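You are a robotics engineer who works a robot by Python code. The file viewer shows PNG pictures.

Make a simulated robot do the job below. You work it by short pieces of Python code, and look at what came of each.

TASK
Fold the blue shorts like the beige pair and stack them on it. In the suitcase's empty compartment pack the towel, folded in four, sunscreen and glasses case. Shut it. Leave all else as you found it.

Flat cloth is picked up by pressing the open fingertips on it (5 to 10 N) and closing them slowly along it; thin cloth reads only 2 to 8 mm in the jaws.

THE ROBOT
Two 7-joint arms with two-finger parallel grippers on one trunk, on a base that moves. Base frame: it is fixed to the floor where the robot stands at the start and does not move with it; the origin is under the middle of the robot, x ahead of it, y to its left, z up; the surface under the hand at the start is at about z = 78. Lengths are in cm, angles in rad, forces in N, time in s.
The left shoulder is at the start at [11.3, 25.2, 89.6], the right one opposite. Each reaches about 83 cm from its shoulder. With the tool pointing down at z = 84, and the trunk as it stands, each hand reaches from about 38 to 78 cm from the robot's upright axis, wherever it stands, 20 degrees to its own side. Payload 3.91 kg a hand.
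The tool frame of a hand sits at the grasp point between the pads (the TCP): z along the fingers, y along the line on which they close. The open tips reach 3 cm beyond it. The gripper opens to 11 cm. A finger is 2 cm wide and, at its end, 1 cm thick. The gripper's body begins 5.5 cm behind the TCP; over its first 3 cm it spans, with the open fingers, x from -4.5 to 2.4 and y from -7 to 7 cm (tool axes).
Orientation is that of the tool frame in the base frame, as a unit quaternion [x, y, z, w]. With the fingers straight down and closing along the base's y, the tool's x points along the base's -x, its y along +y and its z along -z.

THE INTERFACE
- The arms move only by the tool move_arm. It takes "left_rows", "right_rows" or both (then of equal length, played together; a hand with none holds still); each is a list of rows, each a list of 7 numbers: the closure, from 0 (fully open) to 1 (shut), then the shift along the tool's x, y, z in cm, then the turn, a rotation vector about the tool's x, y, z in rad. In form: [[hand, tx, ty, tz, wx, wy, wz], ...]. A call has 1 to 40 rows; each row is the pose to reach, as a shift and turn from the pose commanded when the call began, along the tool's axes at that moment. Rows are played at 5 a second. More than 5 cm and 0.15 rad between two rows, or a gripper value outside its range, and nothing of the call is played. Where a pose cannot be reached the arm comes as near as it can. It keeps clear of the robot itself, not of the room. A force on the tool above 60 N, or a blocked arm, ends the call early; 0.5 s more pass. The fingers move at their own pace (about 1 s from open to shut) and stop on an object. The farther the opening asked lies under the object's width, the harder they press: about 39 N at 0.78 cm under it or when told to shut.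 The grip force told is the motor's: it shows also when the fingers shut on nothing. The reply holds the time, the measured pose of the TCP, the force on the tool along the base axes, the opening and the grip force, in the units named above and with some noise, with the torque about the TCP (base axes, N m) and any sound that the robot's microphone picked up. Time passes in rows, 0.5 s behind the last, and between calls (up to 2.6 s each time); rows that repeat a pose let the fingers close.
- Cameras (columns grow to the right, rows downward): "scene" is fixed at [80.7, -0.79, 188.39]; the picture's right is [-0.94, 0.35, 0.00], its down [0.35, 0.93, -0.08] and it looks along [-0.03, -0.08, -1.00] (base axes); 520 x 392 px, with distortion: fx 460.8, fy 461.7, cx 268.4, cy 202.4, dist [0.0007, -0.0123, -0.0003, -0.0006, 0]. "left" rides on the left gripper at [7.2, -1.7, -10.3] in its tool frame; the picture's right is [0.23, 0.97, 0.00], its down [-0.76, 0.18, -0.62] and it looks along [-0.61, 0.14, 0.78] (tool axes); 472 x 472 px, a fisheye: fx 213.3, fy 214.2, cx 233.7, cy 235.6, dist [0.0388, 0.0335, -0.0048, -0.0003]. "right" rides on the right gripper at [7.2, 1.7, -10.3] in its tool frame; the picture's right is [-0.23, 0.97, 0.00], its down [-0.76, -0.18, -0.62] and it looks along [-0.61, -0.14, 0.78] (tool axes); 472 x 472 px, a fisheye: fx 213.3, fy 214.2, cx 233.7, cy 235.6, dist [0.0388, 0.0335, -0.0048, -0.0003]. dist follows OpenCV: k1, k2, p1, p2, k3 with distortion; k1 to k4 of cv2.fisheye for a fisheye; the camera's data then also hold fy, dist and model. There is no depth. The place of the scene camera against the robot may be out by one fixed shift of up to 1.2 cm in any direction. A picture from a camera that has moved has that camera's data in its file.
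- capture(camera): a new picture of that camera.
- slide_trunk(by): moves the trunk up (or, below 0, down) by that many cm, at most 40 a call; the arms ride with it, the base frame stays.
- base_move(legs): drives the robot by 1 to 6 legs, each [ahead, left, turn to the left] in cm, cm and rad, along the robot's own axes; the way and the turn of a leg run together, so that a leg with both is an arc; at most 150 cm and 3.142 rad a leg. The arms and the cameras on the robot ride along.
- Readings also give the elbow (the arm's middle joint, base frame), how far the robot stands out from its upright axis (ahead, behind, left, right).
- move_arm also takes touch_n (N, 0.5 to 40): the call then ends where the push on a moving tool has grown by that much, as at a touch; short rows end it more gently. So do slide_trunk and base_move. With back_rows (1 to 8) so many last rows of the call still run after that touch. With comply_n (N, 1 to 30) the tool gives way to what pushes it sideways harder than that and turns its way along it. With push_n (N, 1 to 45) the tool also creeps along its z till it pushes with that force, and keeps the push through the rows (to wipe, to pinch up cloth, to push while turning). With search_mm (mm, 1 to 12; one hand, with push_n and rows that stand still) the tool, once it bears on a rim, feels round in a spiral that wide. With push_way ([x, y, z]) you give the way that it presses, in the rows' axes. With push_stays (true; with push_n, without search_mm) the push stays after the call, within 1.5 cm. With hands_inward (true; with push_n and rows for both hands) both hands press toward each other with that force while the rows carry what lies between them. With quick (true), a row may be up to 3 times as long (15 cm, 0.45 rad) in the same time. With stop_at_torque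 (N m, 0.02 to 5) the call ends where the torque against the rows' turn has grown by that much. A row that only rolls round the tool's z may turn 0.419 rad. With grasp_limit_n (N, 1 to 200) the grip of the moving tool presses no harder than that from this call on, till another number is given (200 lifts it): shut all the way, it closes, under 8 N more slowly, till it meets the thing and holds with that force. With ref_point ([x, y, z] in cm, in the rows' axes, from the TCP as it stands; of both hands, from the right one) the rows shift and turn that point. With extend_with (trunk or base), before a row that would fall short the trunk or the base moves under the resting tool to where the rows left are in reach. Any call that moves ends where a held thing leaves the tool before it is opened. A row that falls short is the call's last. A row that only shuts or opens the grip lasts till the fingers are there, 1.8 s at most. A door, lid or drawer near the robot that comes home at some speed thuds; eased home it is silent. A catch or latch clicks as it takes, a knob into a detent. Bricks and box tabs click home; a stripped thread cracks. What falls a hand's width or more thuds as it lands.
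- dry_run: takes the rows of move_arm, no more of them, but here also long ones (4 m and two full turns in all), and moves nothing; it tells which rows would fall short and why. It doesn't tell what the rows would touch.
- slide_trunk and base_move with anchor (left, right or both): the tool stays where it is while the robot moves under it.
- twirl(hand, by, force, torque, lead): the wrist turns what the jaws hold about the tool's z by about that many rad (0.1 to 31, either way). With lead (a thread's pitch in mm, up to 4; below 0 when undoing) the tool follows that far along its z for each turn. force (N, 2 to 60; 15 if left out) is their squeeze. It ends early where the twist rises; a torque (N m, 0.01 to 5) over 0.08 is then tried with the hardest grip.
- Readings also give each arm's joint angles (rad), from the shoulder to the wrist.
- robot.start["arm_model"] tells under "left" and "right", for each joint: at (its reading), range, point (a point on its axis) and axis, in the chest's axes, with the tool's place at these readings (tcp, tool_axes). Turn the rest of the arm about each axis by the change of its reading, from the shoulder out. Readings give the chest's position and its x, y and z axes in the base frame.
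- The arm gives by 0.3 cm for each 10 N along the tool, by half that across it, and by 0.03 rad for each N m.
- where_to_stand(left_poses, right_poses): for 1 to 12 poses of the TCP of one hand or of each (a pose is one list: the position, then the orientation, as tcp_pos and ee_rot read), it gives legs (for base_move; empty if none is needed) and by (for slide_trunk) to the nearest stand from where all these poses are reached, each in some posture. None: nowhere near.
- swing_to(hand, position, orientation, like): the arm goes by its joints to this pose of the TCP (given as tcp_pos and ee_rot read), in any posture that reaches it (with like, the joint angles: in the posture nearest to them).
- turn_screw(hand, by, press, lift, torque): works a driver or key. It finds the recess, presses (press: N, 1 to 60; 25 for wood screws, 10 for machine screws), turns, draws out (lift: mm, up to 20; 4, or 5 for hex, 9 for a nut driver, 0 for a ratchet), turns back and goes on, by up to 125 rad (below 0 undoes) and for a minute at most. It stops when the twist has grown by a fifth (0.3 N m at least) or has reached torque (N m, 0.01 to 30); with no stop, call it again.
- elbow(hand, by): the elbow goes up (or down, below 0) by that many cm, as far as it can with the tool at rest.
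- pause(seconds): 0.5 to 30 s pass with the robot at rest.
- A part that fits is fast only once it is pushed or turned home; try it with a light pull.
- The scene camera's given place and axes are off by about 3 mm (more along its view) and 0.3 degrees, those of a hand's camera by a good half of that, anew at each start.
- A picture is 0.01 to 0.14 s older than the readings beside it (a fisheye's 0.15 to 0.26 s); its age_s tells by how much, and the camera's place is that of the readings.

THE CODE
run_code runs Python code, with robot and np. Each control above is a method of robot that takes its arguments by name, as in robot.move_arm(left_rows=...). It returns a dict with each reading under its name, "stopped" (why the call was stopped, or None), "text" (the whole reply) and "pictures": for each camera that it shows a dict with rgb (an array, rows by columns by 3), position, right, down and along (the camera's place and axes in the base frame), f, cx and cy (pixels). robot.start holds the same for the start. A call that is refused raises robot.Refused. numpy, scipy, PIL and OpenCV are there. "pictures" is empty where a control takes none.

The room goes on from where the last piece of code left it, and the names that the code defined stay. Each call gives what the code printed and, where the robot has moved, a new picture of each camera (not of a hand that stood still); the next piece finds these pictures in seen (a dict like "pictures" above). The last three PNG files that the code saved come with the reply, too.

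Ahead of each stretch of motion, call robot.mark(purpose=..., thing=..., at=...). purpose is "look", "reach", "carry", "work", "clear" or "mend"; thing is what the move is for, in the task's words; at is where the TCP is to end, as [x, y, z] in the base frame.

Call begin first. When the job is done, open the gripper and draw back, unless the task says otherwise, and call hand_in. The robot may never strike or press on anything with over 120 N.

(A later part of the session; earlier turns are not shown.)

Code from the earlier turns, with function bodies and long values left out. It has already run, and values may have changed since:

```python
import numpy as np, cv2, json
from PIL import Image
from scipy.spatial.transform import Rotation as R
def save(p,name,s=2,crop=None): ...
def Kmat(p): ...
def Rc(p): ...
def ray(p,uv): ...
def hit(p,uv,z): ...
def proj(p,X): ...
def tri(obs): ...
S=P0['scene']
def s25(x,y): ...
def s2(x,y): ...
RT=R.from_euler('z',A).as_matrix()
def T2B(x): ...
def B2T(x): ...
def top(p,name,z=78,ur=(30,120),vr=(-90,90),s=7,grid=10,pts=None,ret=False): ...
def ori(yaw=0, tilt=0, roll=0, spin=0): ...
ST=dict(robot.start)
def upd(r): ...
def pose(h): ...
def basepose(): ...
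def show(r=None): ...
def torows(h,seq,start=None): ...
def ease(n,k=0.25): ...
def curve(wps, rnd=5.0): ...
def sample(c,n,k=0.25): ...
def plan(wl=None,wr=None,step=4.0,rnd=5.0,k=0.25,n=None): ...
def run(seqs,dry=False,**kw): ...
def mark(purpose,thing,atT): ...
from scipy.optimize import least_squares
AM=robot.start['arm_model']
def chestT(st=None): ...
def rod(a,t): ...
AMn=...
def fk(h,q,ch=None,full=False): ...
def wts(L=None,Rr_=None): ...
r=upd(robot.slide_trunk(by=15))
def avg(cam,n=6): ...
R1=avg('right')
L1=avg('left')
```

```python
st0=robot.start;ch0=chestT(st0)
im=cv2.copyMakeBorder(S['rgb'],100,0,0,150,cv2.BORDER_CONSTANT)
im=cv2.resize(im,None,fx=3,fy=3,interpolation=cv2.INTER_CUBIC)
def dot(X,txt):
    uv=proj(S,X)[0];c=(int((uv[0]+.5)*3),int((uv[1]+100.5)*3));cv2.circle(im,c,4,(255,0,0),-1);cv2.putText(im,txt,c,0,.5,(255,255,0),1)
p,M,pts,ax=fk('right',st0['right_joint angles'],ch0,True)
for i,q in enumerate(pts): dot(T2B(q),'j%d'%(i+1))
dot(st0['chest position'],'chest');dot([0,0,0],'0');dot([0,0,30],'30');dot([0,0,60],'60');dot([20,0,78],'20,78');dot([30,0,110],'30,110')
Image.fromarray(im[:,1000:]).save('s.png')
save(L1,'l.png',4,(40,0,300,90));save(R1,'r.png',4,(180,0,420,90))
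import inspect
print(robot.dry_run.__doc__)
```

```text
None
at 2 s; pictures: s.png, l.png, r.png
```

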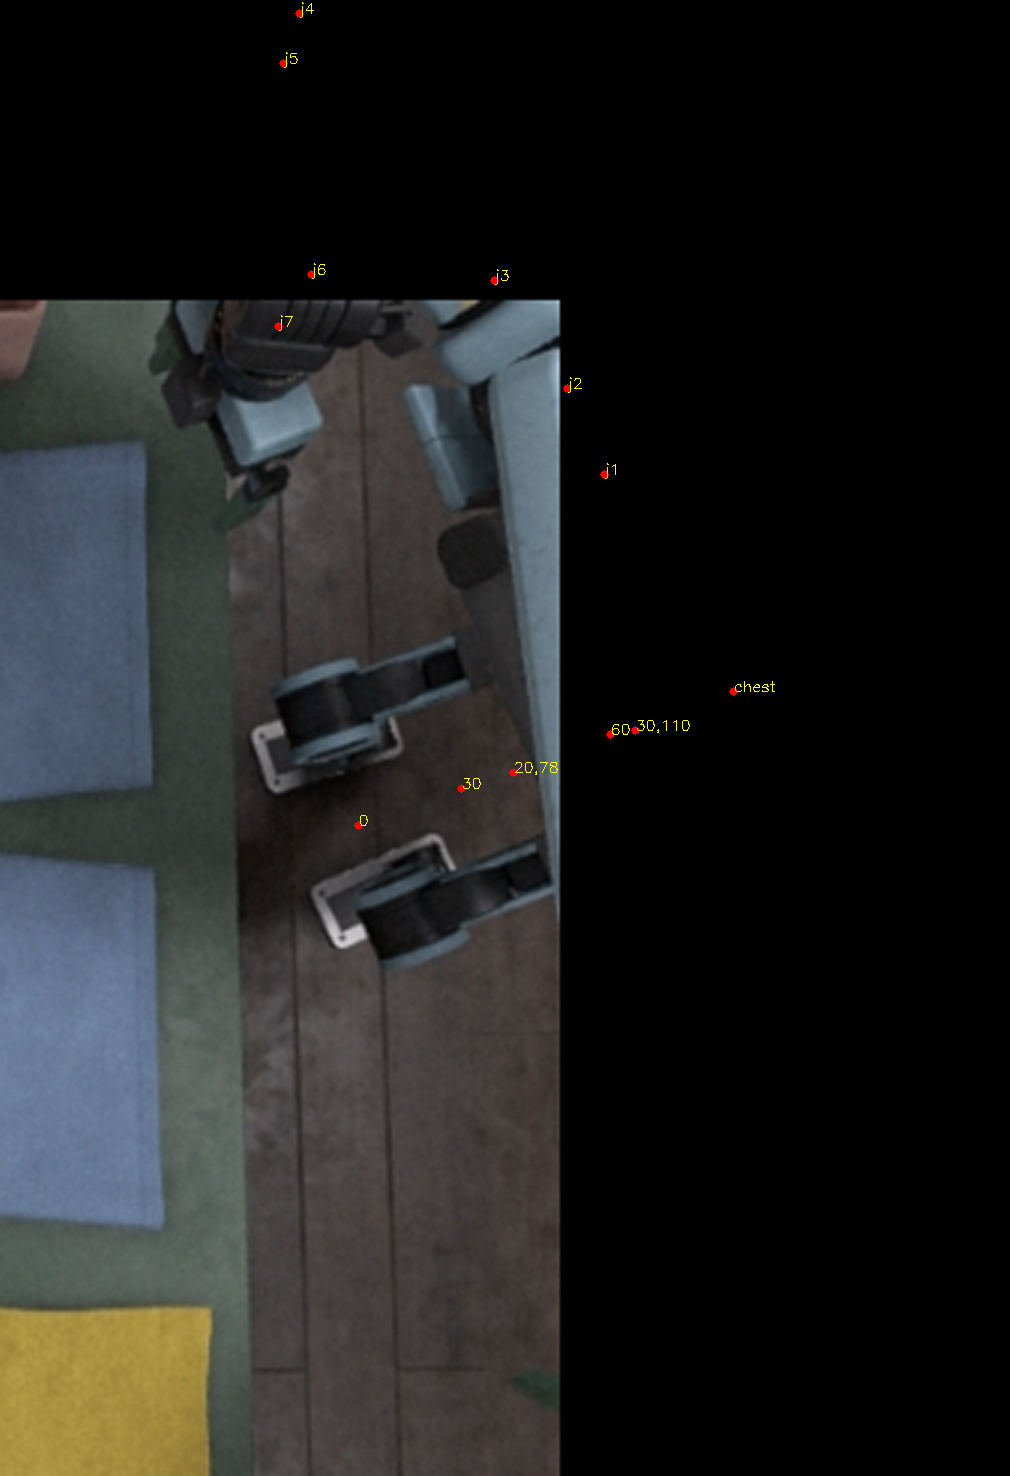

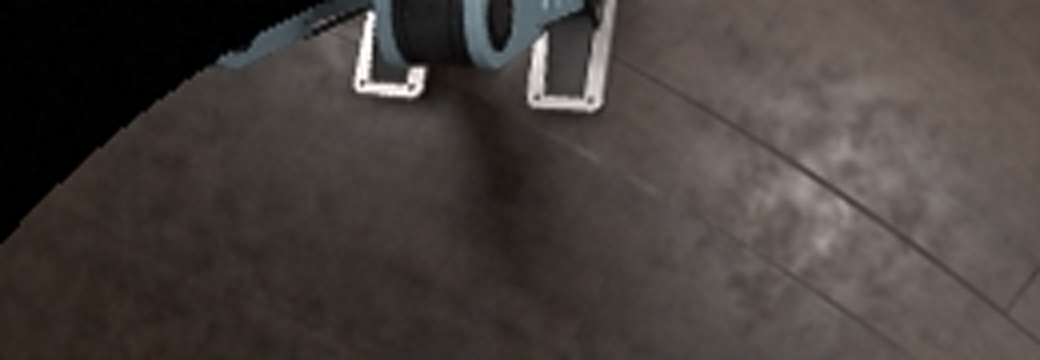

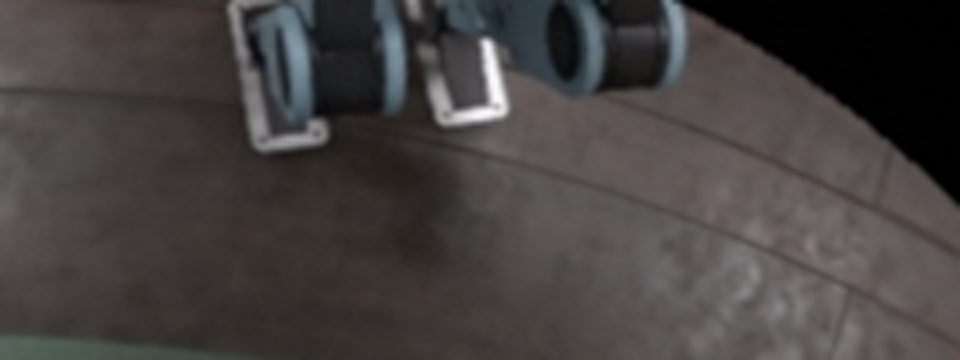

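```python
sq=plan(wr=[([60,-28,109],ori(5,8),0.35),([73,-44,103],ori(-5,15),0.55)])
print(len(sq['right']));r=run(sq,dry=True)
```

```text
13
every row is in reach
at 2 s; pictures: scene
```

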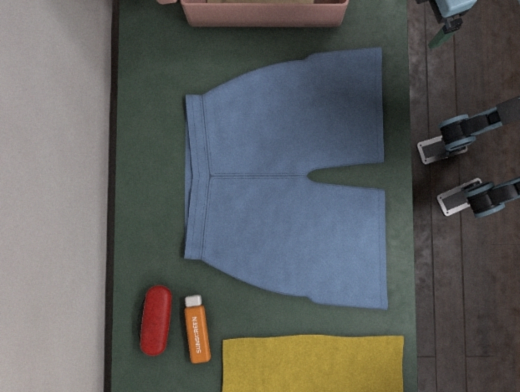

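```python
mark('look','beige pair',[73,-44,103])
r=run(sq);show(r)
R2=avg('right')
save(R2,'r.png',2.5)
top(R2,'r2.png',z=81,ur=(50,100),vr=(-100,-15),s=15,grid=5)
```

```text
stopped: None clock 5.4
left T [ 24.61  57.24 111.65] z [ 0. -0. -1.] y [-0.35  0.94 -0.  ] F [-0.23  0.34  0.2 ] w 11.0 g 0.0 q [ 0.43  2.17  0.42  1.65  2.19 -1.73  0.3 ] elb [ -5.34  53.36 124.  ]
right T [ 72.99 -44.12 103.08] z [ 0.26 -0.02 -0.97] y [ 0.09  1.   -0.  ] F [-0.36  0.4   0.4 ] w 4.95 g 0.1 q [ 2.58  1.21 -1.64  1.   -1.68  1.68 -2.93] elb [ 39.16 -44.49 110.69]
base [-0.09 -0.12 20.3 ] chest [  5.85   2.17 105.84] trunk [-30.9, 20.6] out [57.0, 31.0, 60.0, 72.0]
  > right joints allow a turn about the tool's z of: [5.934, 0.0]
at 5 s; pictures: scene, right, r.png, r2.png
```

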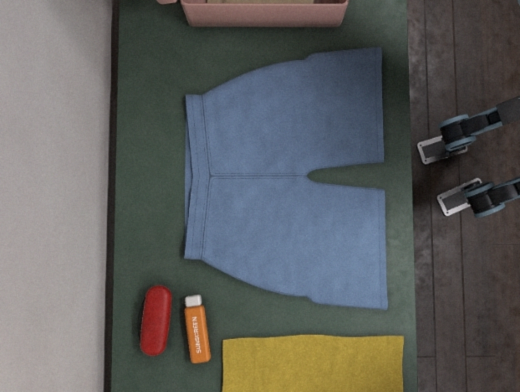

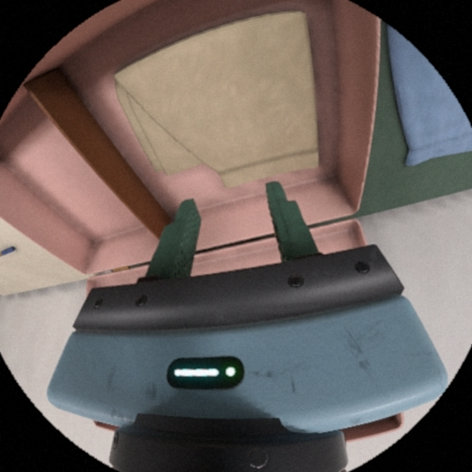

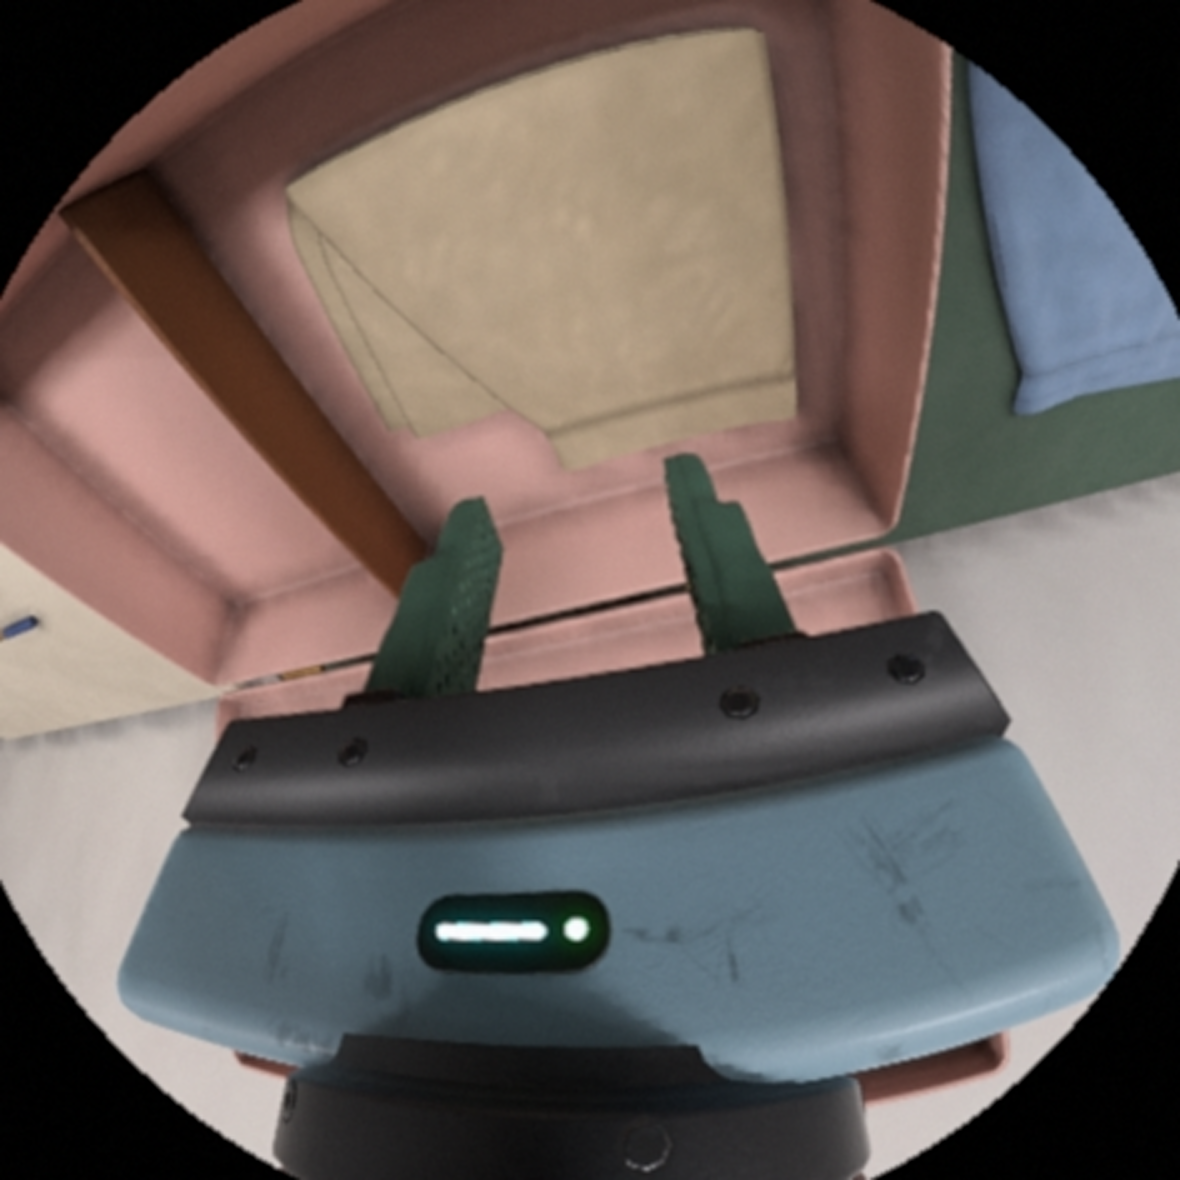

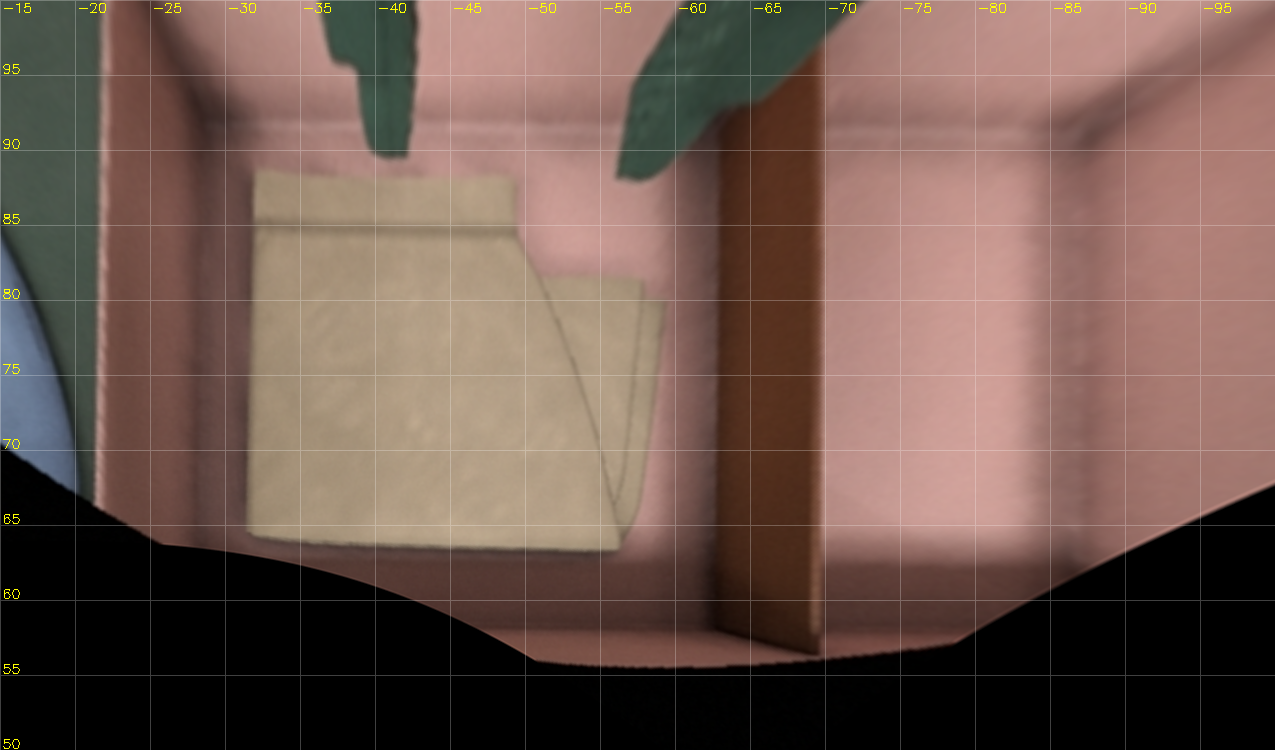

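```python
def c5(x,y): return ((x+.5)/5-.5,(y+.5)/5-.5+120)
def triT(name,obs):
    X,e=tri(obs);print(name,B2T(X),e);return B2T(X)
triT('beige near right',[(R1,c5(312,320)),(R2,s25(286,188))])
triT('beige hem right',[(R1,c5(385,600)),(R2,s25(417,437))])
triT('beige waist seam right',[(R1,c5(520,652)),(R2,s25(548,435))])
triT('back right floor',[(R1,c5(120,660)),(R2,s25(235,604))])
triT('back right rim',[(R1,c5(48,755)),(R2,s25(215,686))])
triT('hinge',[(R1,c5(170,795)),(R2,s25(305,672))])
triT('lid corner low right',[(R1,c5(55,782)),(R2,s25(219,699))])
for z in(78,79,88,89,90):
    print(z,'rim back left',B2T(hit(R2,s25(900,530),z)),'rim left',B2T(hit(R2,s25(950,60),z)),'div top front',B2T(hit(R2,s25(62,213),z)),'div foot front',B2T(hit(R2,s25(150,172),z)),'floor bl',B2T(hit(R2,s25(835,440),z)))
    print('   R1 rim front left',B2T(hit(R1,c5(772,318),z)),'div top back',B2T(hit(R1,c5(322,783),z)),'div foot back',B2T(hit(R1,c5(375,708),z)),'front rim',B2T(hit(R1,c5(250,296),z)),'S rim',B2T(hit(S,s25(660,9),z)))
print('lid top rays',B2T(ray(R2,[s25(1008,1060),s25(238,1062)])),B2T(R2['position']))
save(R2,'r.png',5,(300,380,472,472));save(R2,'r2.png',5,(0,200,200,472))
S1=avg('scene',10);save(S1,'s.png',6,(140,0,370,50))
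```

```text
beige near right [ 63.65 -56.86  78.97] [0.35, 0.35]
beige hem right [ 83.29 -59.06  78.3 ] [0.46, 0.46]
beige waist seam right [ 87.39 -50.16  77.43] [0.21, 0.21]
back right floor [ 92.59 -89.1   79.4 ] [0.42, 0.42]
back right rim [ 92.36 -87.57  89.67] [0.34, 0.34]
hinge [107.73 -92.05  80.01] [0.52, 0.52]
lid corner low right [ 83.68 -72.8   97.12] [0.33, 0.33]
78 rim back left [[109.26 -19.33  78.  ]] rim left [[ 67.33 -19.35  78.  ]] div top front [[ 55.9  -72.06  78.  ]] div foot front [[ 57.9  -64.64  78.  ]] floor bl [[ 94.63 -27.56  78.  ]]
   R1 rim front left [[ 63.03 -30.01  78.  ]] div top back [[105.08 -74.42  78.  ]] div foot back [[ 94.74 -64.44  78.  ]] front rim [[ 62.95 -61.56  78.  ]] S rim [[ 77.09 -31.81  78.  ]]
79 rim back left [[107.88 -20.    79.  ]] rim left [[ 67.22 -20.02  79.  ]] div top front [[ 56.13 -71.15  79.  ]] div foot front [[ 58.07 -63.94  79.  ]] floor bl [[ 93.69 -27.98  79.  ]]
   R1 rim front left [[ 62.54 -29.66  79.  ]] div top back [[103.66 -73.08  79.  ]] div foot back [[ 93.55 -63.32  79.  ]] front rim [[ 62.47 -60.5   79.  ]] S rim [[ 77.08 -31.28  79.  ]]
88 rim back left [[ 95.45 -26.07  88.  ]] rim left [[ 66.17 -26.08  88.  ]] div top front [[ 58.19 -62.9   88.  ]] div foot front [[ 59.59 -57.71  88.  ]] floor bl [[ 85.24 -31.82  88.  ]]
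   R1 rim front left [[ 58.18 -26.48  88.  ]] div top back [[ 90.9  -61.03  88.  ]] div foot back [[ 82.85 -53.26  88.  ]] front rim [[ 58.12 -51.02  88.  ]] S rim [[ 76.99 -26.46  88.  ]]
89 rim back left [[ 94.07 -26.75  89.  ]] rim left [[ 66.06 -26.76  89.  ]] div top front [[ 58.42 -61.98  89.  ]] div foot front [[ 59.75 -57.02  89.  ]] floor bl [[ 84.3  -32.24  89.  ]]
   R1 rim front left [[ 57.69 -26.12  89.  ]] div top back [[ 89.48 -59.69  89.  ]] div foot back [[ 81.66 -52.15  89.  ]] front rim [[ 57.64 -49.97  89.  ]] S rim [[ 76.98 -25.93  89.  ]]
90 rim back left [[ 92.69 -27.42  90.  ]] rim left [[ 65.94 -27.43  90.  ]] div top front [[ 58.65 -61.07  90.  ]] div foot front [[ 59.92 -56.33  90.  ]] floor bl [[ 83.36 -32.67  90.  ]]
   R1 rim front left [[ 57.21 -25.77  90.  ]] div top back [[ 88.06 -58.35  90.  ]] div foot back [[ 80.47 -51.03  90.  ]] front rim [[ 57.16 -48.91  90.  ]] S rim [[ 76.97 -25.39  90.  ]]
lid top rays [[ 0.9   0.32  0.29]
 [ 0.63 -0.75  0.21]] [ 63.49 -41.68 111.15]
at 5 s; pictures: r.png, r2.png, s.png
```

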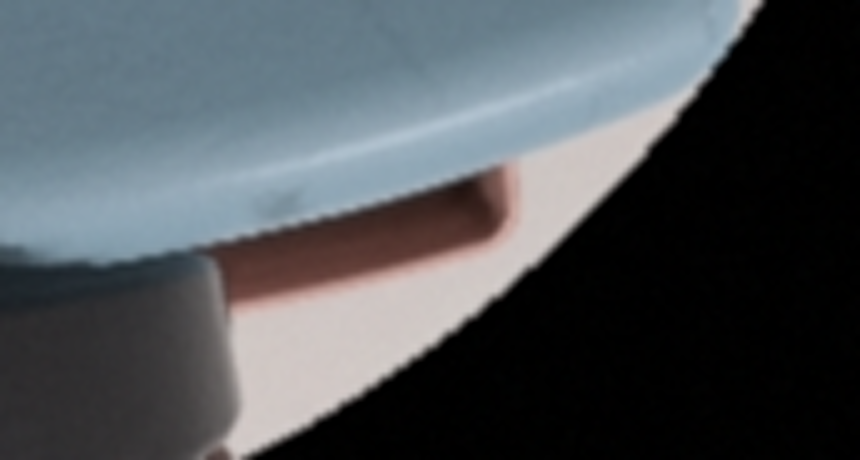

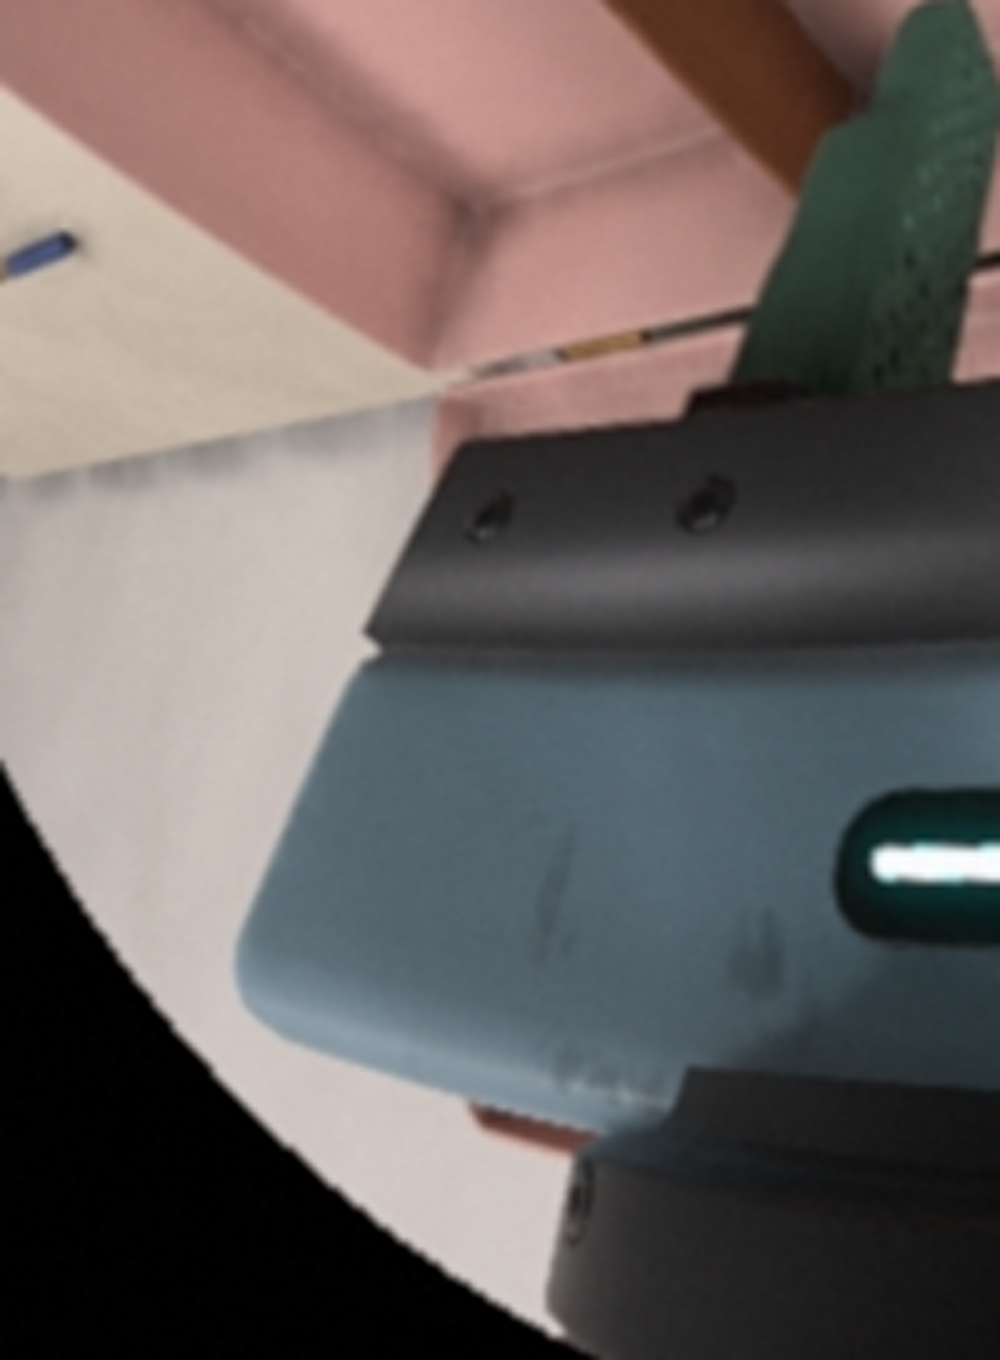

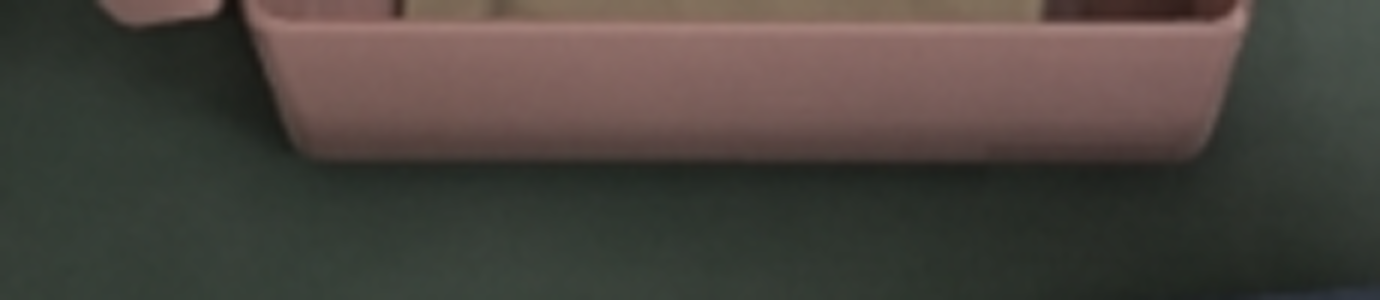

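```python
top(S1,'s.png',z=78.4,ur=(40,110),vr=(-32,62),s=13,grid=5)
def outline(p,z=78.4,ur=(40,110),vr=(-30,62),s=10,kind='blue'):
    im,U,V=top(p,None,z=z,ur=ur,vr=vr,s=s,ret=True);f=im.astype(float)
    if kind=='blue': m=(f[...,2]-f[...,1]>9)&(f[...,2]>f[...,0]+15)
    else: m=(f[...,0]-f[...,2]>45)&(f[...,1]-f[...,2]>40)
    n,lab,stt,_=cv2.connectedComponentsWithStats(m.astype(np.uint8));m=lab==(1+np.argmax(stt[1:,4]))
    return m,U,V
m,U,V=outline(S1)
for u in(49,51,53,55,57,60,64,68,70,72,76,80,84,86,88,90,92,95):
    i=np.argmin(abs(U[:,0]-u));vv=V[i][m[i]];print(u,round(vv.max(),1),round(vv.min(),1),'mid',round((vv.max()+vv.min())/2,2))
for v in(40,30,20,11.4,0,-7,-18):
    j=np.argmin(abs(V[0]-v));uu=U[:,j][m[:,j]];print('v',v,round(uu.min(),1),round(uu.max(),1))
top(R2,'r.png',z=78.4,ur=(60,110),vr=(-30,20),s=13,grid=5)
```

```text
49 43.1 -20.0 mid 11.55
51 42.9 -19.9 mid 11.5
53 42.8 -19.6 mid 11.6
55 42.6 -19.5 mid 11.55
57 42.4 -19.4 mid 11.5
60 42.1 -19.1 mid 11.5
64 41.8 -18.8 mid 11.5
68 40.0 -17.1 mid 11.45
70 39.9 -17.0 mid 11.45
72 39.6 -16.6 mid 11.5
76 38.7 -15.7 mid 11.5
80 37.3 -14.3 mid 11.5
84 35.7 -12.8 mid 11.45
86 34.7 -11.8 mid 11.45
88 33.7 -10.8 mid 11.45
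90 32.6 -9.7 mid 11.45
92 31.5 -8.5 mid 11.5
95 31.2 -8.4 mid 11.4
v 40 48.1 69.8
v 30 48.1 96.0
v 20 48.1 96.0
v 11.4 66.8 96.1
v 0 48.2 96.0
v -7 48.4 96.2
v -18 48.3 66.1
at 5 s; pictures: s.png, r.png
```

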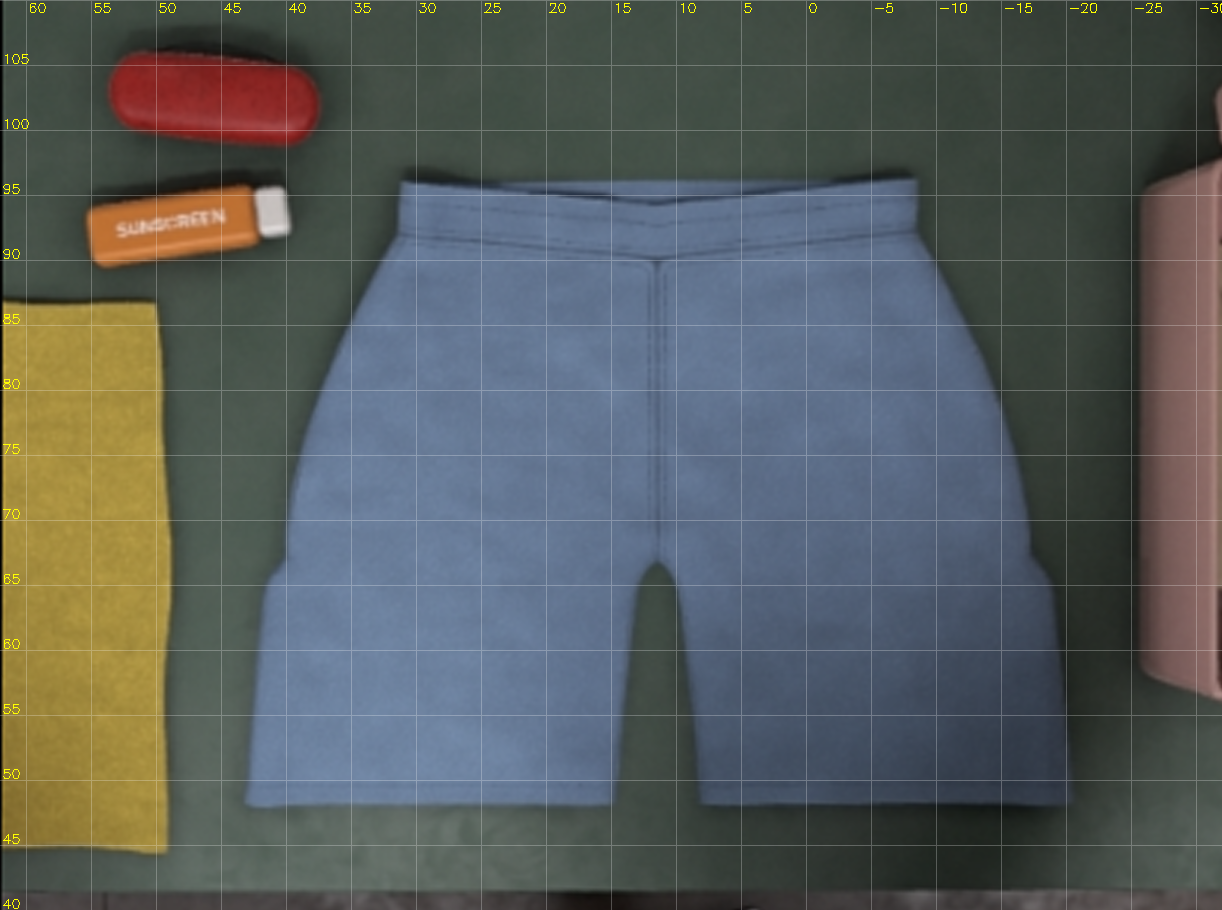

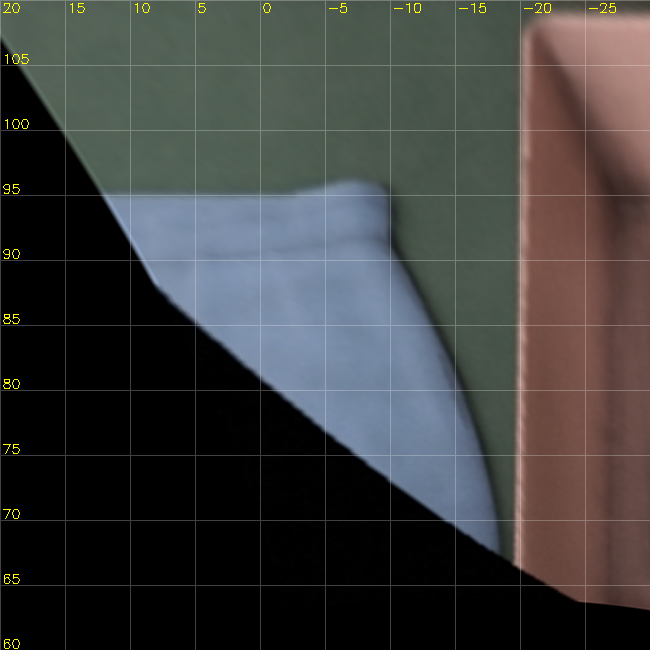

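```python
def Rz(d): return R.from_euler('z',d,degrees=True).as_matrix()
def virt(w,stand):
    b=basepose();Q=Rz(b[2]-stand[2])
    return (Q@(np.array(w[0],float)-[stand[0],stand[1],0])+[b[0],b[1],0],Q@w[1],w[2])
def tip(p,M,g=0.): return (np.array(p,float)-3*M[:,2],M,g)
def dryv(items):
    # items: list of (stand, left wp or None, right wp or None)
    sq={}
    if items[0][1] is not None: sq['left']=[virt(l,s) for s,l,_ in items]
    if items[0][2] is not None: sq['right']=[virt(r_,s) for s,_,r_ in items]
    return run(sq,dry=True)
def foldA(s1,s2,tl0=-30,tl1=20,tr0=0,tr1=55,yl=90,yr=68,uh=53.5,uw=88):
    it=[]
    it.append((s1,tip([uh,41,96],ori(yl,tl0*.5)),tip([uw-10,20,98],ori(yr,tr0+10))))
    it.append((s1,tip([uh,41,84],ori(yl,tl0)),tip([uw,32,84],ori(yr,tr0+5))))
    it.append((s1,tip([uh,41,78],ori(yl,tl0)),tip([uw,32,78],ori(yr,tr0))))
    it.append((s1,tip([uh,36,90],ori(yl,tl0*.6)),tip([uw,29.5,86],ori(yr+5,tr0+10))))
    d=(s1[1]-s2[1])/2
    it.append((s1,tip([uh,11.5+d,100],ori(yl,0)),tip([uw,11.5+d,91],ori(yr+15,tr0+28))))
    it.append((s2,tip([uh,-13,90],ori(yl,tl1*.6)),tip([uw,-6.5,86],ori(95,tr1-10))))
    it.append((s2,tip([uh,-18,80],ori(yl,tl1)),tip([uw,-9,80],ori(100,tr1))))
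    return dryv(it)
for s1,s2 in [((22,0,45),(22,-30,45)),((23,5,35),(23,-25,35)),((21,-4,55),(21,-34,55))]:
    print(s1,s2);foldA(s1,s2)
```

```text
(22, 0, 45) (22, -30, 45)
left hand would fall short: row 1, 2, 3, 4, 5, 6, 7 (row 1: joint 2 at its end (1 is at the shoulder); short by 6.7 cm and 0.122 rad; no clear posture reaches the last pose from here; it does with the base -7.1 cm ahead and -7.1 to the left; it does with the tool turned by [-0.262, 0.0, -0.07] rad about the base axes; with extend_with the robot looks for a place from which the rows are in reach)
right hand would fall short: row 2, 3, 4, 5, 6, 7 (row 2: joint 7 at its end (1 is at the shoulder); short by 0.5 cm and 0.0 rad; another posture of the arm reaches the last pose; with extend_with the robot looks for a place from which the rows are in reach)
(23, 5, 35) (23, -25, 35)
left hand would fall short: row 5, 6, 7 (row 5: joint 2 at its end (1 is at the shoulder); short by 12.2 cm and 0.262 rad; no clear posture reaches the last pose from here; it does with the base -7.1 cm ahead and -7.1 to the left; it does with the tool turned by [-0.244, -0.035, -0.07] rad about the base axes; with extend_with the robot looks for a place from which the rows are in reach)
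right hand would fall short: row 2, 3, 4, 5, 6, 7 (row 2: joint 7 at its end (1 is at the shoulder); short by 1.9 cm and 0.0 rad; another posture of the arm reaches the last pose; with extend_with the robot looks for a place from which the rows are in reach)
(21, -4, 55) (21, -34, 55)
left hand would fall short: row 1, 2, 3, 4, 5, 6, 7 (row 1: joint 2 at its end (1 is at the shoulder); short by 17.6 cm and 0.227 rad; no clear posture reaches the last pose from here; it does with the base -7.1 cm ahead and -7.1 to the left; it does with the tool turned by [-0.401, -0.279, -0.175] rad about the base axes; with extend_with the robot looks for a place from which the rows are in reach)
right hand would fall short: row 3, 4, 5, 6, 7 (row 3: joint 7 at its end (1 is at the shoulder); short by 3.9 cm and 0.07 rad; another posture of the arm reaches the last pose; with extend_with the robot looks for a place from which the rows are in reach)
at 5 s; pictures: scene
```

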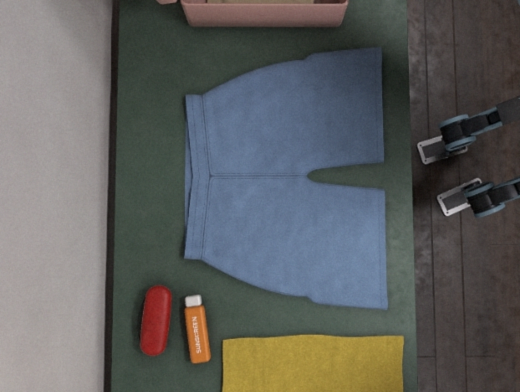

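```python
def fromrobot(p,M,stand=None):
    b=basepose() if stand is None else stand;Q=Rz(b[2]);return Q@np.array(p,float)+[b[0],b[1],0],Q@M
def probe(h,lst):
    sq={h:[(*fromrobot(*tip(p,M)[:2]),0.5) for p,M in lst]}
    a={h+'_rows':torows(h,sq[h])};return robot.dry_run(**a)['text']
for x,y in[(40,5),(36,10),(32,10),(32,15),(28,15),(28,5),(24,5),(36,20),(30,22),(40,25)]:
    for t in(0,25):
        print(x,y,t,probe('right',[([52,-20,95],ori(-45,0)),([45,-5,92],ori(-45,0)),([x,y,86],ori(-45,t/2)),([x,y,80],ori(-45,t))])[:150])
```

```text
40 5 0 every row is in reach
40 5 25 every row is in reach
36 10 0 every row is in reach
36 10 25 right hand would fall short: row 4 (row 4: the arm would meet the robot's body; short by 3.0 cm and 0.105 rad; the last pose is in reach with the trun
32 10 0 every row is in reach
32 10 25 right hand would fall short: row 4 (row 4: the arm would meet the robot's body; short by 5.2 cm and 0.175 rad; the last pose is in reach with the trun
32 15 0 every row is in reach
32 15 25 right hand would fall short: row 3, 4 (row 3: the arm would meet the robot's body; short by 4.2 cm and 0.035 rad; no clear posture reaches the last po
28 15 0 right hand would fall short: row 3 (row 3: the arm would meet the robot's body; short by 1.1 cm and 0.0 rad; another posture of the arm reaches the la
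28 15 25 right hand would fall short: row 3, 4 (row 3: the arm would meet the robot's body; short by 5.6 cm and 0.035 rad; no clear posture reaches the last po
28 5 0 every row is in reach
28 5 25 right hand would fall short: row 3, 4 (row 3: the arm would meet the robot's body; short by 2.7 cm and 0.035 rad; the last pose is in reach with the t
24 5 0 right hand would fall short: row 3, 4 (row 3: the arm would meet the robot's body; short by 3.8 cm and 0.0 rad; another posture of the arm reaches the
24 5 25 right hand would fall short: row 3, 4 (row 3: the arm would meet the robot's body; short by 6.9 cm and 0.07 rad; the last pose is in reach with the tr
36 20 0 right hand would fall short: row 3, 4 (row 3: the arm would meet the robot's body; short by 4.5 cm and 0.0 rad; no clear posture reaches the last pose
36 20 25 right hand would fall short: row 3, 4 (row 3: the arm would meet the robot's body; short by 8.1 cm and 0.07 rad; no clear posture reaches the last pos
30 22 0 right hand would fall short: row 3, 4 (row 3: the arm would meet the robot's body; short by 7.9 cm and 0.0 rad; no clear posture reaches the last pose
30 22 25 right hand would fall short: row 3, 4 (row 3: the arm would meet the robot's body; short by 11.5 cm and 0.087 rad; no clear posture reaches the last p
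40 25 0 right hand would fall short: row 3, 4 (row 3: the arm would meet the robot's body; short by 9.8 cm and 0.0 rad; no clear posture reaches the last pose
40 25 25 right hand would fall short: row 3, 4 (row 3: the arm would meet the robot's body; short by 12.4 cm and 0.087 rad; no clear posture reaches the last p
at 5 s; pictures: scene
```

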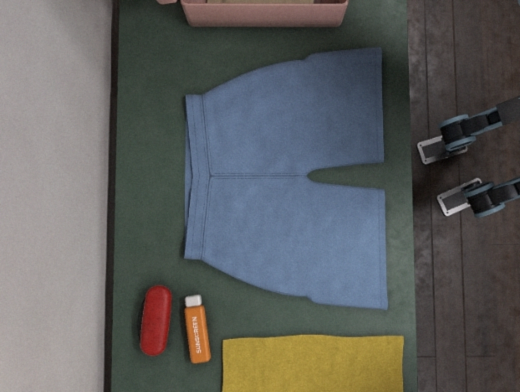

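```python
def chest_at(stand,dz=0):
    # chest pose for a stand, trunk dz cm from the +15 setting (linear guess from the two heights seen)
    x=6.39-0.238*dz;b=np.radians(33.13-0.553*dz)
    Q=Rz(stand[2]);return Q@np.array([x,0.07,105.84+dz])+[stand[0],stand[1],0],Q@R.from_euler('y',b).as_matrix()
def ik(h,p,M,ch,q0,w=0.3,ez=0.):
    rg=AMn[h]['rg'];q0=np.clip(q0,rg[:,0]+1e-3,rg[:,1]-1e-3)
    def f(q):
        P_,M_,pts,_=fk(h,q,ch,True)
        return np.r_[P_-p,30*R.from_matrix(M_@M.T).as_rotvec(),w*(q-q0)]
    s=least_squares(f,q0,bounds=(rg[:,0],rg[:,1]),max_nfev=60)
    return s.x,np.linalg.norm(s.fun[:6])
def allik(h,p,M,ch,n=40,seed=0):
    rs=np.random.RandomState(seed);rg=AMn[h]['rg'];out=[]
    for i in range(n):
        q,e=ik(h,p,M,ch,rs.uniform(rg[:,0],rg[:,1]),w=0.02)
        if e<0.1: out.append((q,fk(h,q,ch,True)[2][3]))
    return sorted(out,key=lambda a:-a[1][2])
s1=(22,3,38);s2=(22,-31,38)
for nm,h,st,w in[('L start','left',s1,tip([53.3,41,78],ori(90,-30))),('L end','left',s2,tip([56,-18,81],ori(90,15))),('R start','right',s1,tip([88.3,31.5,78],ori(-115,0))),('R end','right',s2,tip([85.5,-9,81],ori(-85,-42)))]:
    print(nm)
    for q,e in allik(h,w[0],w[1],chest_at(st),30)[:14]: print('  ',q,e)
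print('stub',[B2T(hit(S,s25(990,88),z))[0] for z in(104,108,112)],'cam',[B2T(hit(S,s25(1160,25),z))[0] for z in(104,108,112)])
```

```text
L start
   [ 2.44  0.53 -2.23  1.65  2.42 -0.98  1.55] [ 26.61  57.54 111.52]
   [-0.78  2.57  1.02  1.65  2.32 -1.03  1.62] [ 25.79  58.29 109.54]
   [-0.78  2.57  1.03  1.65 -0.83  1.04 -1.52] [ 25.79  58.29 109.52]
   [-0.78  2.57  1.03  1.65 -0.83  1.04 -1.52] [ 25.79  58.29 109.52]
   [-0.78  2.57  1.03  1.65 -0.83  1.04 -1.52] [ 25.79  58.29 109.52]
   [ 2.28  0.61 -1.99  1.65 -0.93  1.1  -1.46] [ 25.01  58.87 107.27]
   [ 2.24  0.63 -1.93  1.65 -0.97  1.13 -1.43] [ 24.71  59.06 106.27]
   [-1.15  2.48  1.57  1.65  1.95 -1.33  1.82] [ 23.47  59.22 100.28]
   [ 1.95  0.66 -1.52  1.65 -1.23  1.35 -1.31] [23.38 59.12 99.42]
   [ 1.7   0.62 -1.17  1.65 -1.42  1.57 -1.26] [23.17 57.55 93.42]
   [ 1.69  0.61 -1.15  1.65 -1.43  1.58 -1.26] [23.19 57.43 93.13]
   [ 1.57  0.56 -0.97  1.65  1.61 -1.7   1.9 ] [23.5  55.89 90.02]
   [ 1.57  0.55 -0.97  1.65  1.6  -1.71  1.9 ] [23.52 55.84 89.93]
   [ 1.57  0.55 -0.96  1.65 -1.54  1.71 -1.25] [23.54 55.79 89.86]
L end
   [ 2.67 -0.37 -1.99  1.7  -1.19  1.2  -0.38] [ 42.76  -1.18 118.68]
   [ 2.   -0.24 -1.54  1.7  -1.79  1.9  -0.32] [ 44.07   4.68 100.09]
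   [ 1.94 -0.24 -1.5   1.7  -1.84  1.96 -0.33] [43.87  4.42 98.45]
   [ 1.9  -0.24 -1.47  1.7  -1.89  2.01 -0.35] [43.68  4.13 97.15]
   [ 1.9  -0.24 -1.47  1.7  -1.89  2.01 -0.35] [43.68  4.13 97.15]
   [ 1.9  -0.24 -1.47  1.7   1.26 -2.01  2.79] [43.67  4.14 97.15]
   [ 1.9  -0.24 -1.47  1.7   1.26 -2.01  2.79] [43.67  4.14 97.15]
R start
   [ 2.35 -0.3   2.57  0.69  0.67  1.21 -0.58] [ 64.12  14.42 108.7 ]
   [ 2.25 -0.39  2.13  0.69 -2.05 -1.32  2.46] [ 62.41  15.89 106.27]
   [ 2.21  0.19 -2.01  0.69 -1.2   1.35 -0.03] [ 72.23   5.74 105.53]
   [ 2.15  0.21 -1.81  0.69 -1.38  1.42 -0.01] [ 72.5    5.3  104.07]
   [ 1.98  0.21 -1.27  0.69 -1.88  1.6  -0.02] [72.17  5.19 99.92]
   [ 1.91 -0.4   1.06  0.69  2.03  1.65 -0.68] [61.83 15.67 98.78]
   [ 1.91 -0.4   1.06  0.69  2.03  1.65 -0.68] [61.83 15.67 98.78]
   [ 1.91 -0.4   1.06  0.69 -1.11 -1.65  2.46] [61.83 15.67 98.74]
   [ 1.86 -0.37  0.88  0.69 -0.95 -1.71  2.49] [62.26 15.09 97.56]
   [ 1.87  0.16 -0.92  0.69 -2.21  1.71 -0.08] [71.14  5.97 97.46]
   [ 1.84 -0.35  0.79  0.69 -0.87 -1.73  2.51] [62.52 14.77 97.06]
   [ 1.83 -0.34  0.76  0.69  2.3   1.74 -0.63] [62.63 14.65 96.91]
   [ 1.81  0.1  -0.67  0.69  0.68 -1.78  3.  ] [70.08  6.9  96.01]
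   [ 1.81  0.1  -0.67  0.69  0.68 -1.78  3.  ] [70.08  6.9  96.01]
R end
   [-0.52  2.44  0.57  1.6  -0.28  0.37 -1.16] [ 75.74 -46.73 114.61]
   [ 2.63  0.71 -2.57  1.6  -0.28  0.37 -1.15] [ 75.74 -46.75 114.59]
   [-0.53  2.42  0.61  1.6  -0.36  0.38 -1.09] [ 75.88 -47.18 114.09]
   [ 2.49 -0.4   2.32  1.6  -1.25 -1.37  0.9 ] [ 60.96 -18.51 113.46]
   [ 2.49 -0.4   2.32  1.6  -1.25 -1.37  0.9 ] [ 60.96 -18.51 113.46]
   [ 2.49 -0.4   2.32  1.6   1.89  1.37 -2.24] [ 60.97 -18.51 113.45]
   [-0.56  2.39  0.66  1.6  -0.47  0.39 -1.01] [ 76.05 -47.75 113.38]
   [-0.71  2.29  0.93  1.6  -0.88  0.49 -0.72] [ 76.61 -50.11 109.58]
   [-0.78  2.26  1.04  1.6  -0.99  0.54 -0.65] [ 76.7  -50.79 108.06]
   [ 2.12  0.94 -1.75  1.6   1.9  -0.69  2.62] [ 76.62 -52.13 103.61]
   [-1.15  2.19  1.58  1.6   1.79 -0.77  2.65] [ 76.39 -52.46 101.3 ]
   [ 1.93  0.95 -1.48  1.6  -1.39  0.81 -0.48] [ 76.26 -52.52 100.3 ]
   [ 1.78  0.93 -1.26  1.6  -1.49  0.91 -0.46] [ 75.77 -52.49  97.54]
   [ 1.67  0.9  -1.1   1.6   1.58 -0.99  2.69] [ 75.26 -52.24  95.4 ]
stub [array([ 51.78, -11.67, 104.  ]), array([ 52.93,  -9.83, 108.  ]), array([ 54.08,  -7.98, 112.  ])] cam [array([ 38.66, -16.66, 104.  ]), array([ 40.42, -14.58, 108.  ]), array([ 42.19, -12.5 , 112.  ])]
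at 5 s; pictures: none, as the robot has not moved
```

```python
G0=1-5.4/11
wl=virt(tip([53.3,41,92],ori(90,-20),0),s1);wr=virt(tip([87,30.5,92],ori(-115,-5),G0),s1)
print(wl[0],wr[0])
qL,e=ik('left',wl[0],wl[1],chestT(),np.array([2.3,0.6,-1.95,1.65,-0.95,1.2,-1.45]));print(qL,e,fk('left',qL,full=True)[2][3])
q0=np.array(ST['left_joint angles'])
for t in np.linspace(0,1,9):
    p,M,pts,_=fk('left',q0+(qL-q0)*t,full=True);print(round(t,2),p,M[:,2],pts[3])
sqr=plan(wr=[([71,-25,103],ori(-60,5),G0),wr]);print(len(sqr['right']));r=run(sqr,dry=True)
def legs_to(stand,frm=None):
    b=basepose() if frm is None else np.array(frm,float);d=(Rz(-b[2])@[stand[0]-b[0],stand[1]-b[1],0])[:2];th=np.radians(stand[2]-b[2])
    if abs(th)>1e-4: d=np.linalg.solve(np.array([[np.sin(th),-(1-np.cos(th))],[1-np.cos(th),np.sin(th)]])/th,d)
    return [float(d[0]),float(d[1]),float(th)]
print(legs_to(s1))
```

```text
[41.59 27.54 94.82] [70.01  6.12 94.99]
[ 2.56  0.6  -1.89  1.73 -0.91  1.32 -1.24] 0.0013266088767942656 [ 18.29  51.19 115.54]
0.0 [ 24.6   57.27 111.69] [ 0.  0. -1.] [ -5.37  53.34 124.08]
0.12 [ 24.77  69.77 109.29] [ 0.36  0.28 -0.89] [-10.65  55.34 118.57]
0.25 [ 26.88  77.84 107.24] [ 0.6   0.5  -0.62] [-12.38  57.1  111.9 ]
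0.38 [ 33.35  78.71 106.83] [ 0.81  0.52 -0.28] [-10.38  58.53 105.74]
0.5 [ 42.64  70.61 108.95] [0.96 0.26 0.07] [ -5.29  59.42 101.66]
0.62 [ 49.58  54.31 111.45] [ 0.93 -0.26  0.26] [  1.63  59.42 100.68]
0.75 [ 49.96  35.77 109.71] [ 0.61 -0.78  0.09] [  8.79  58.19 103.07]
0.88 [ 45.38  24.83 102.  ] [ 0.17 -0.88 -0.45] [ 14.71  55.48 108.38]
1.0 [41.59 27.54 94.82] [-0.1  -0.33 -0.94] [ 18.29  51.19 115.54]
24
every row is in reach
[20.898700381211032, -8.069107511536282, 0.3089232776029963]
at 5 s; pictures: scene
```

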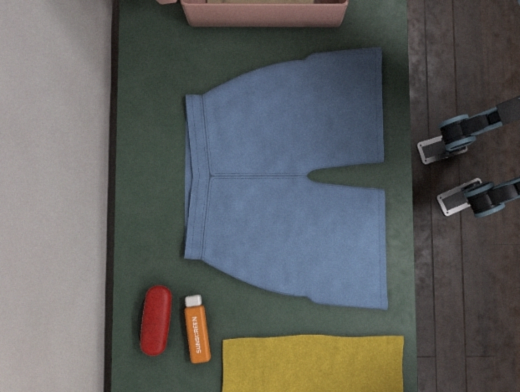

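```python
def swing(h,w,like=None):
    kw={} if like is None else {'like':[float(a) for a in like]}
    r=robot.swing_to(hand=h,position=[float(a) for a in T2B(w[0])],orientation=[float(a) for a in R.from_matrix(RT@w[1]).as_quat()],**kw);upd(r);return r
mark('reach','blue shorts, hem corner',wl[0])
try:
    r=swing('left',wl,qL);show(r)
    mark('reach','blue shorts, waist corner',wr[0])
    sqr=plan(wr=[([71,-25,103],ori(-60,5),G0),wr]);r=run(sqr);show(r)
except robot.Refused as e: print('refused',e)
```

```text
stopped: None clock 12.6
left T [41.61 27.55 94.85] z [-0.1  -0.33 -0.94] y [-0.95  0.3  -0.  ] F [ 0.06  0.98 -0.6 ] w 11.0 g 0.1 q [ 2.51  0.62 -1.82  1.73 -0.96  1.36 -1.22] elb [ 18.43  51.61 114.27]
right T [ 72.95 -44.05 103.13] z [ 0.26 -0.02 -0.97] y [0.09 1.   0.  ] F [-0.6  -0.11 -0.5 ] w 4.95 g 0.0 q [ 2.62  1.21 -1.71  1.   -1.66  1.66 -2.93] elb [ 38.96 -44.55 111.  ]
base [-0.09 -0.12 20.3 ] chest [  5.85   2.2  105.83] trunk [-30.9, 20.6] out [58.0, 31.0, 49.0, 71.0]
stopped: None clock 17.9
left T [41.58 27.53 94.8 ] z [-0.1  -0.33 -0.94] y [-0.95  0.3  -0.  ] F [-0.19  1.1   0.  ] w 11.0 g 0.1 q [ 2.51  0.62 -1.82  1.73 -0.96  1.36 -1.22] elb [ 18.41  51.68 114.21]
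right T [69.8   6.16 95.03] z [ 0.05  0.07 -1.  ] y [ 0.74 -0.68 -0.01] F [-0.25 -0.2  -0.2 ] w 5.26 g 0.0 q [ 2.36  0.37 -1.68  0.98 -1.4   1.56  0.14] elb [ 48.87 -18.59 111.  ]
base [-0.09 -0.12 20.3 ] chest [  5.9    2.17 105.76] trunk [-30.9, 20.6] out [76.0, 31.0, 49.0, 41.0]
  > right joints allow a turn about the tool's z of: [2.793, -3.142]
at 18 s; pictures: scene, right, left
```

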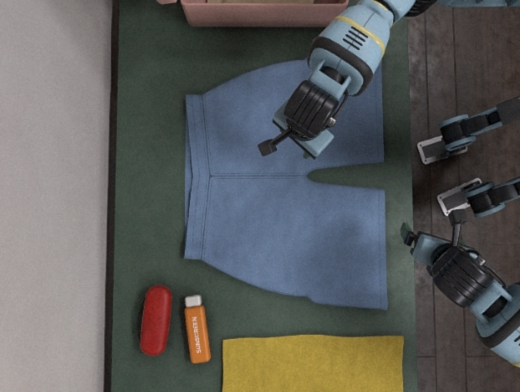

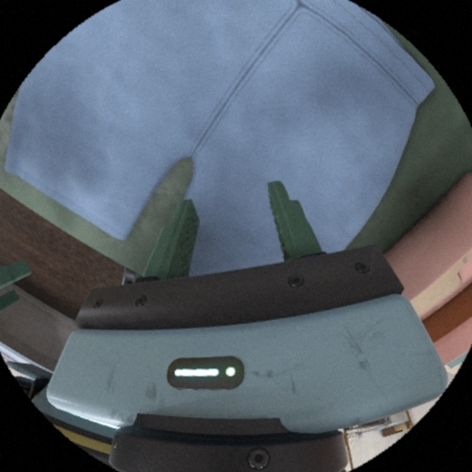

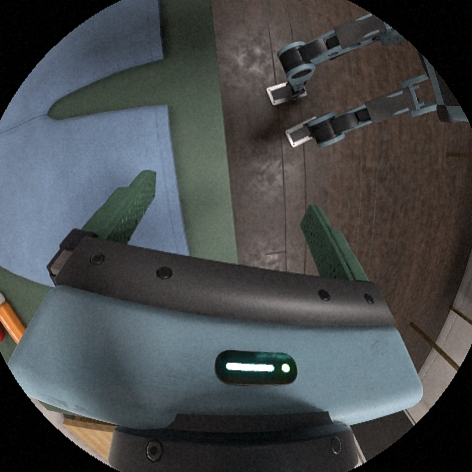

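```python
L3=avg('left');R3=avg('right');S3=avg('scene')
im=cv2.resize(L3['rgb'],None,fx=2.5,fy=2.5,interpolation=cv2.INTER_CUBIC)
def dot(im,p,X,txt,s=2.5,o=(0,0)):
    uv=proj(p,X)[0];c=(int((uv[0]-o[0]+.5)*s),int((uv[1]-o[1]+.5)*s));cv2.circle(im,c,3,(255,0,0),-1);cv2.putText(im,txt,c,0,.5,(255,255,0),1)
for X in([0,0,0],[0,10,78],[10,10,78],[-10,10,78],[15,10,45],[0,10,55],[-15,10,65],[0,17,70]): dot(im,L3,X,str(X))
Image.fromarray(im[:600,500:]).save('l.png')
im=cv2.resize(S3['rgb'][40:340,230:520],None,fx=4,fy=4,interpolation=cv2.INTER_CUBIC)
for h,p in(('left',L3),('right',R3)):
    dot(im,S3,p['position'],'cam',4,(230,40));P_,M_=pose(h)
    dot(im,S3,T2B(P_+3*M_[:,2]),'tip',4,(230,40));dot(im,S3,T2B(P_-19*M_[:,2]),'wr',4,(230,40))
Image.fromarray(im).save('s.png')
top(R3,'r.png',z=78.4,ur=(40,110),vr=(-32,62),s=13,grid=5)
```

```text
at 18 s; pictures: l.png, s.png, r.png
```

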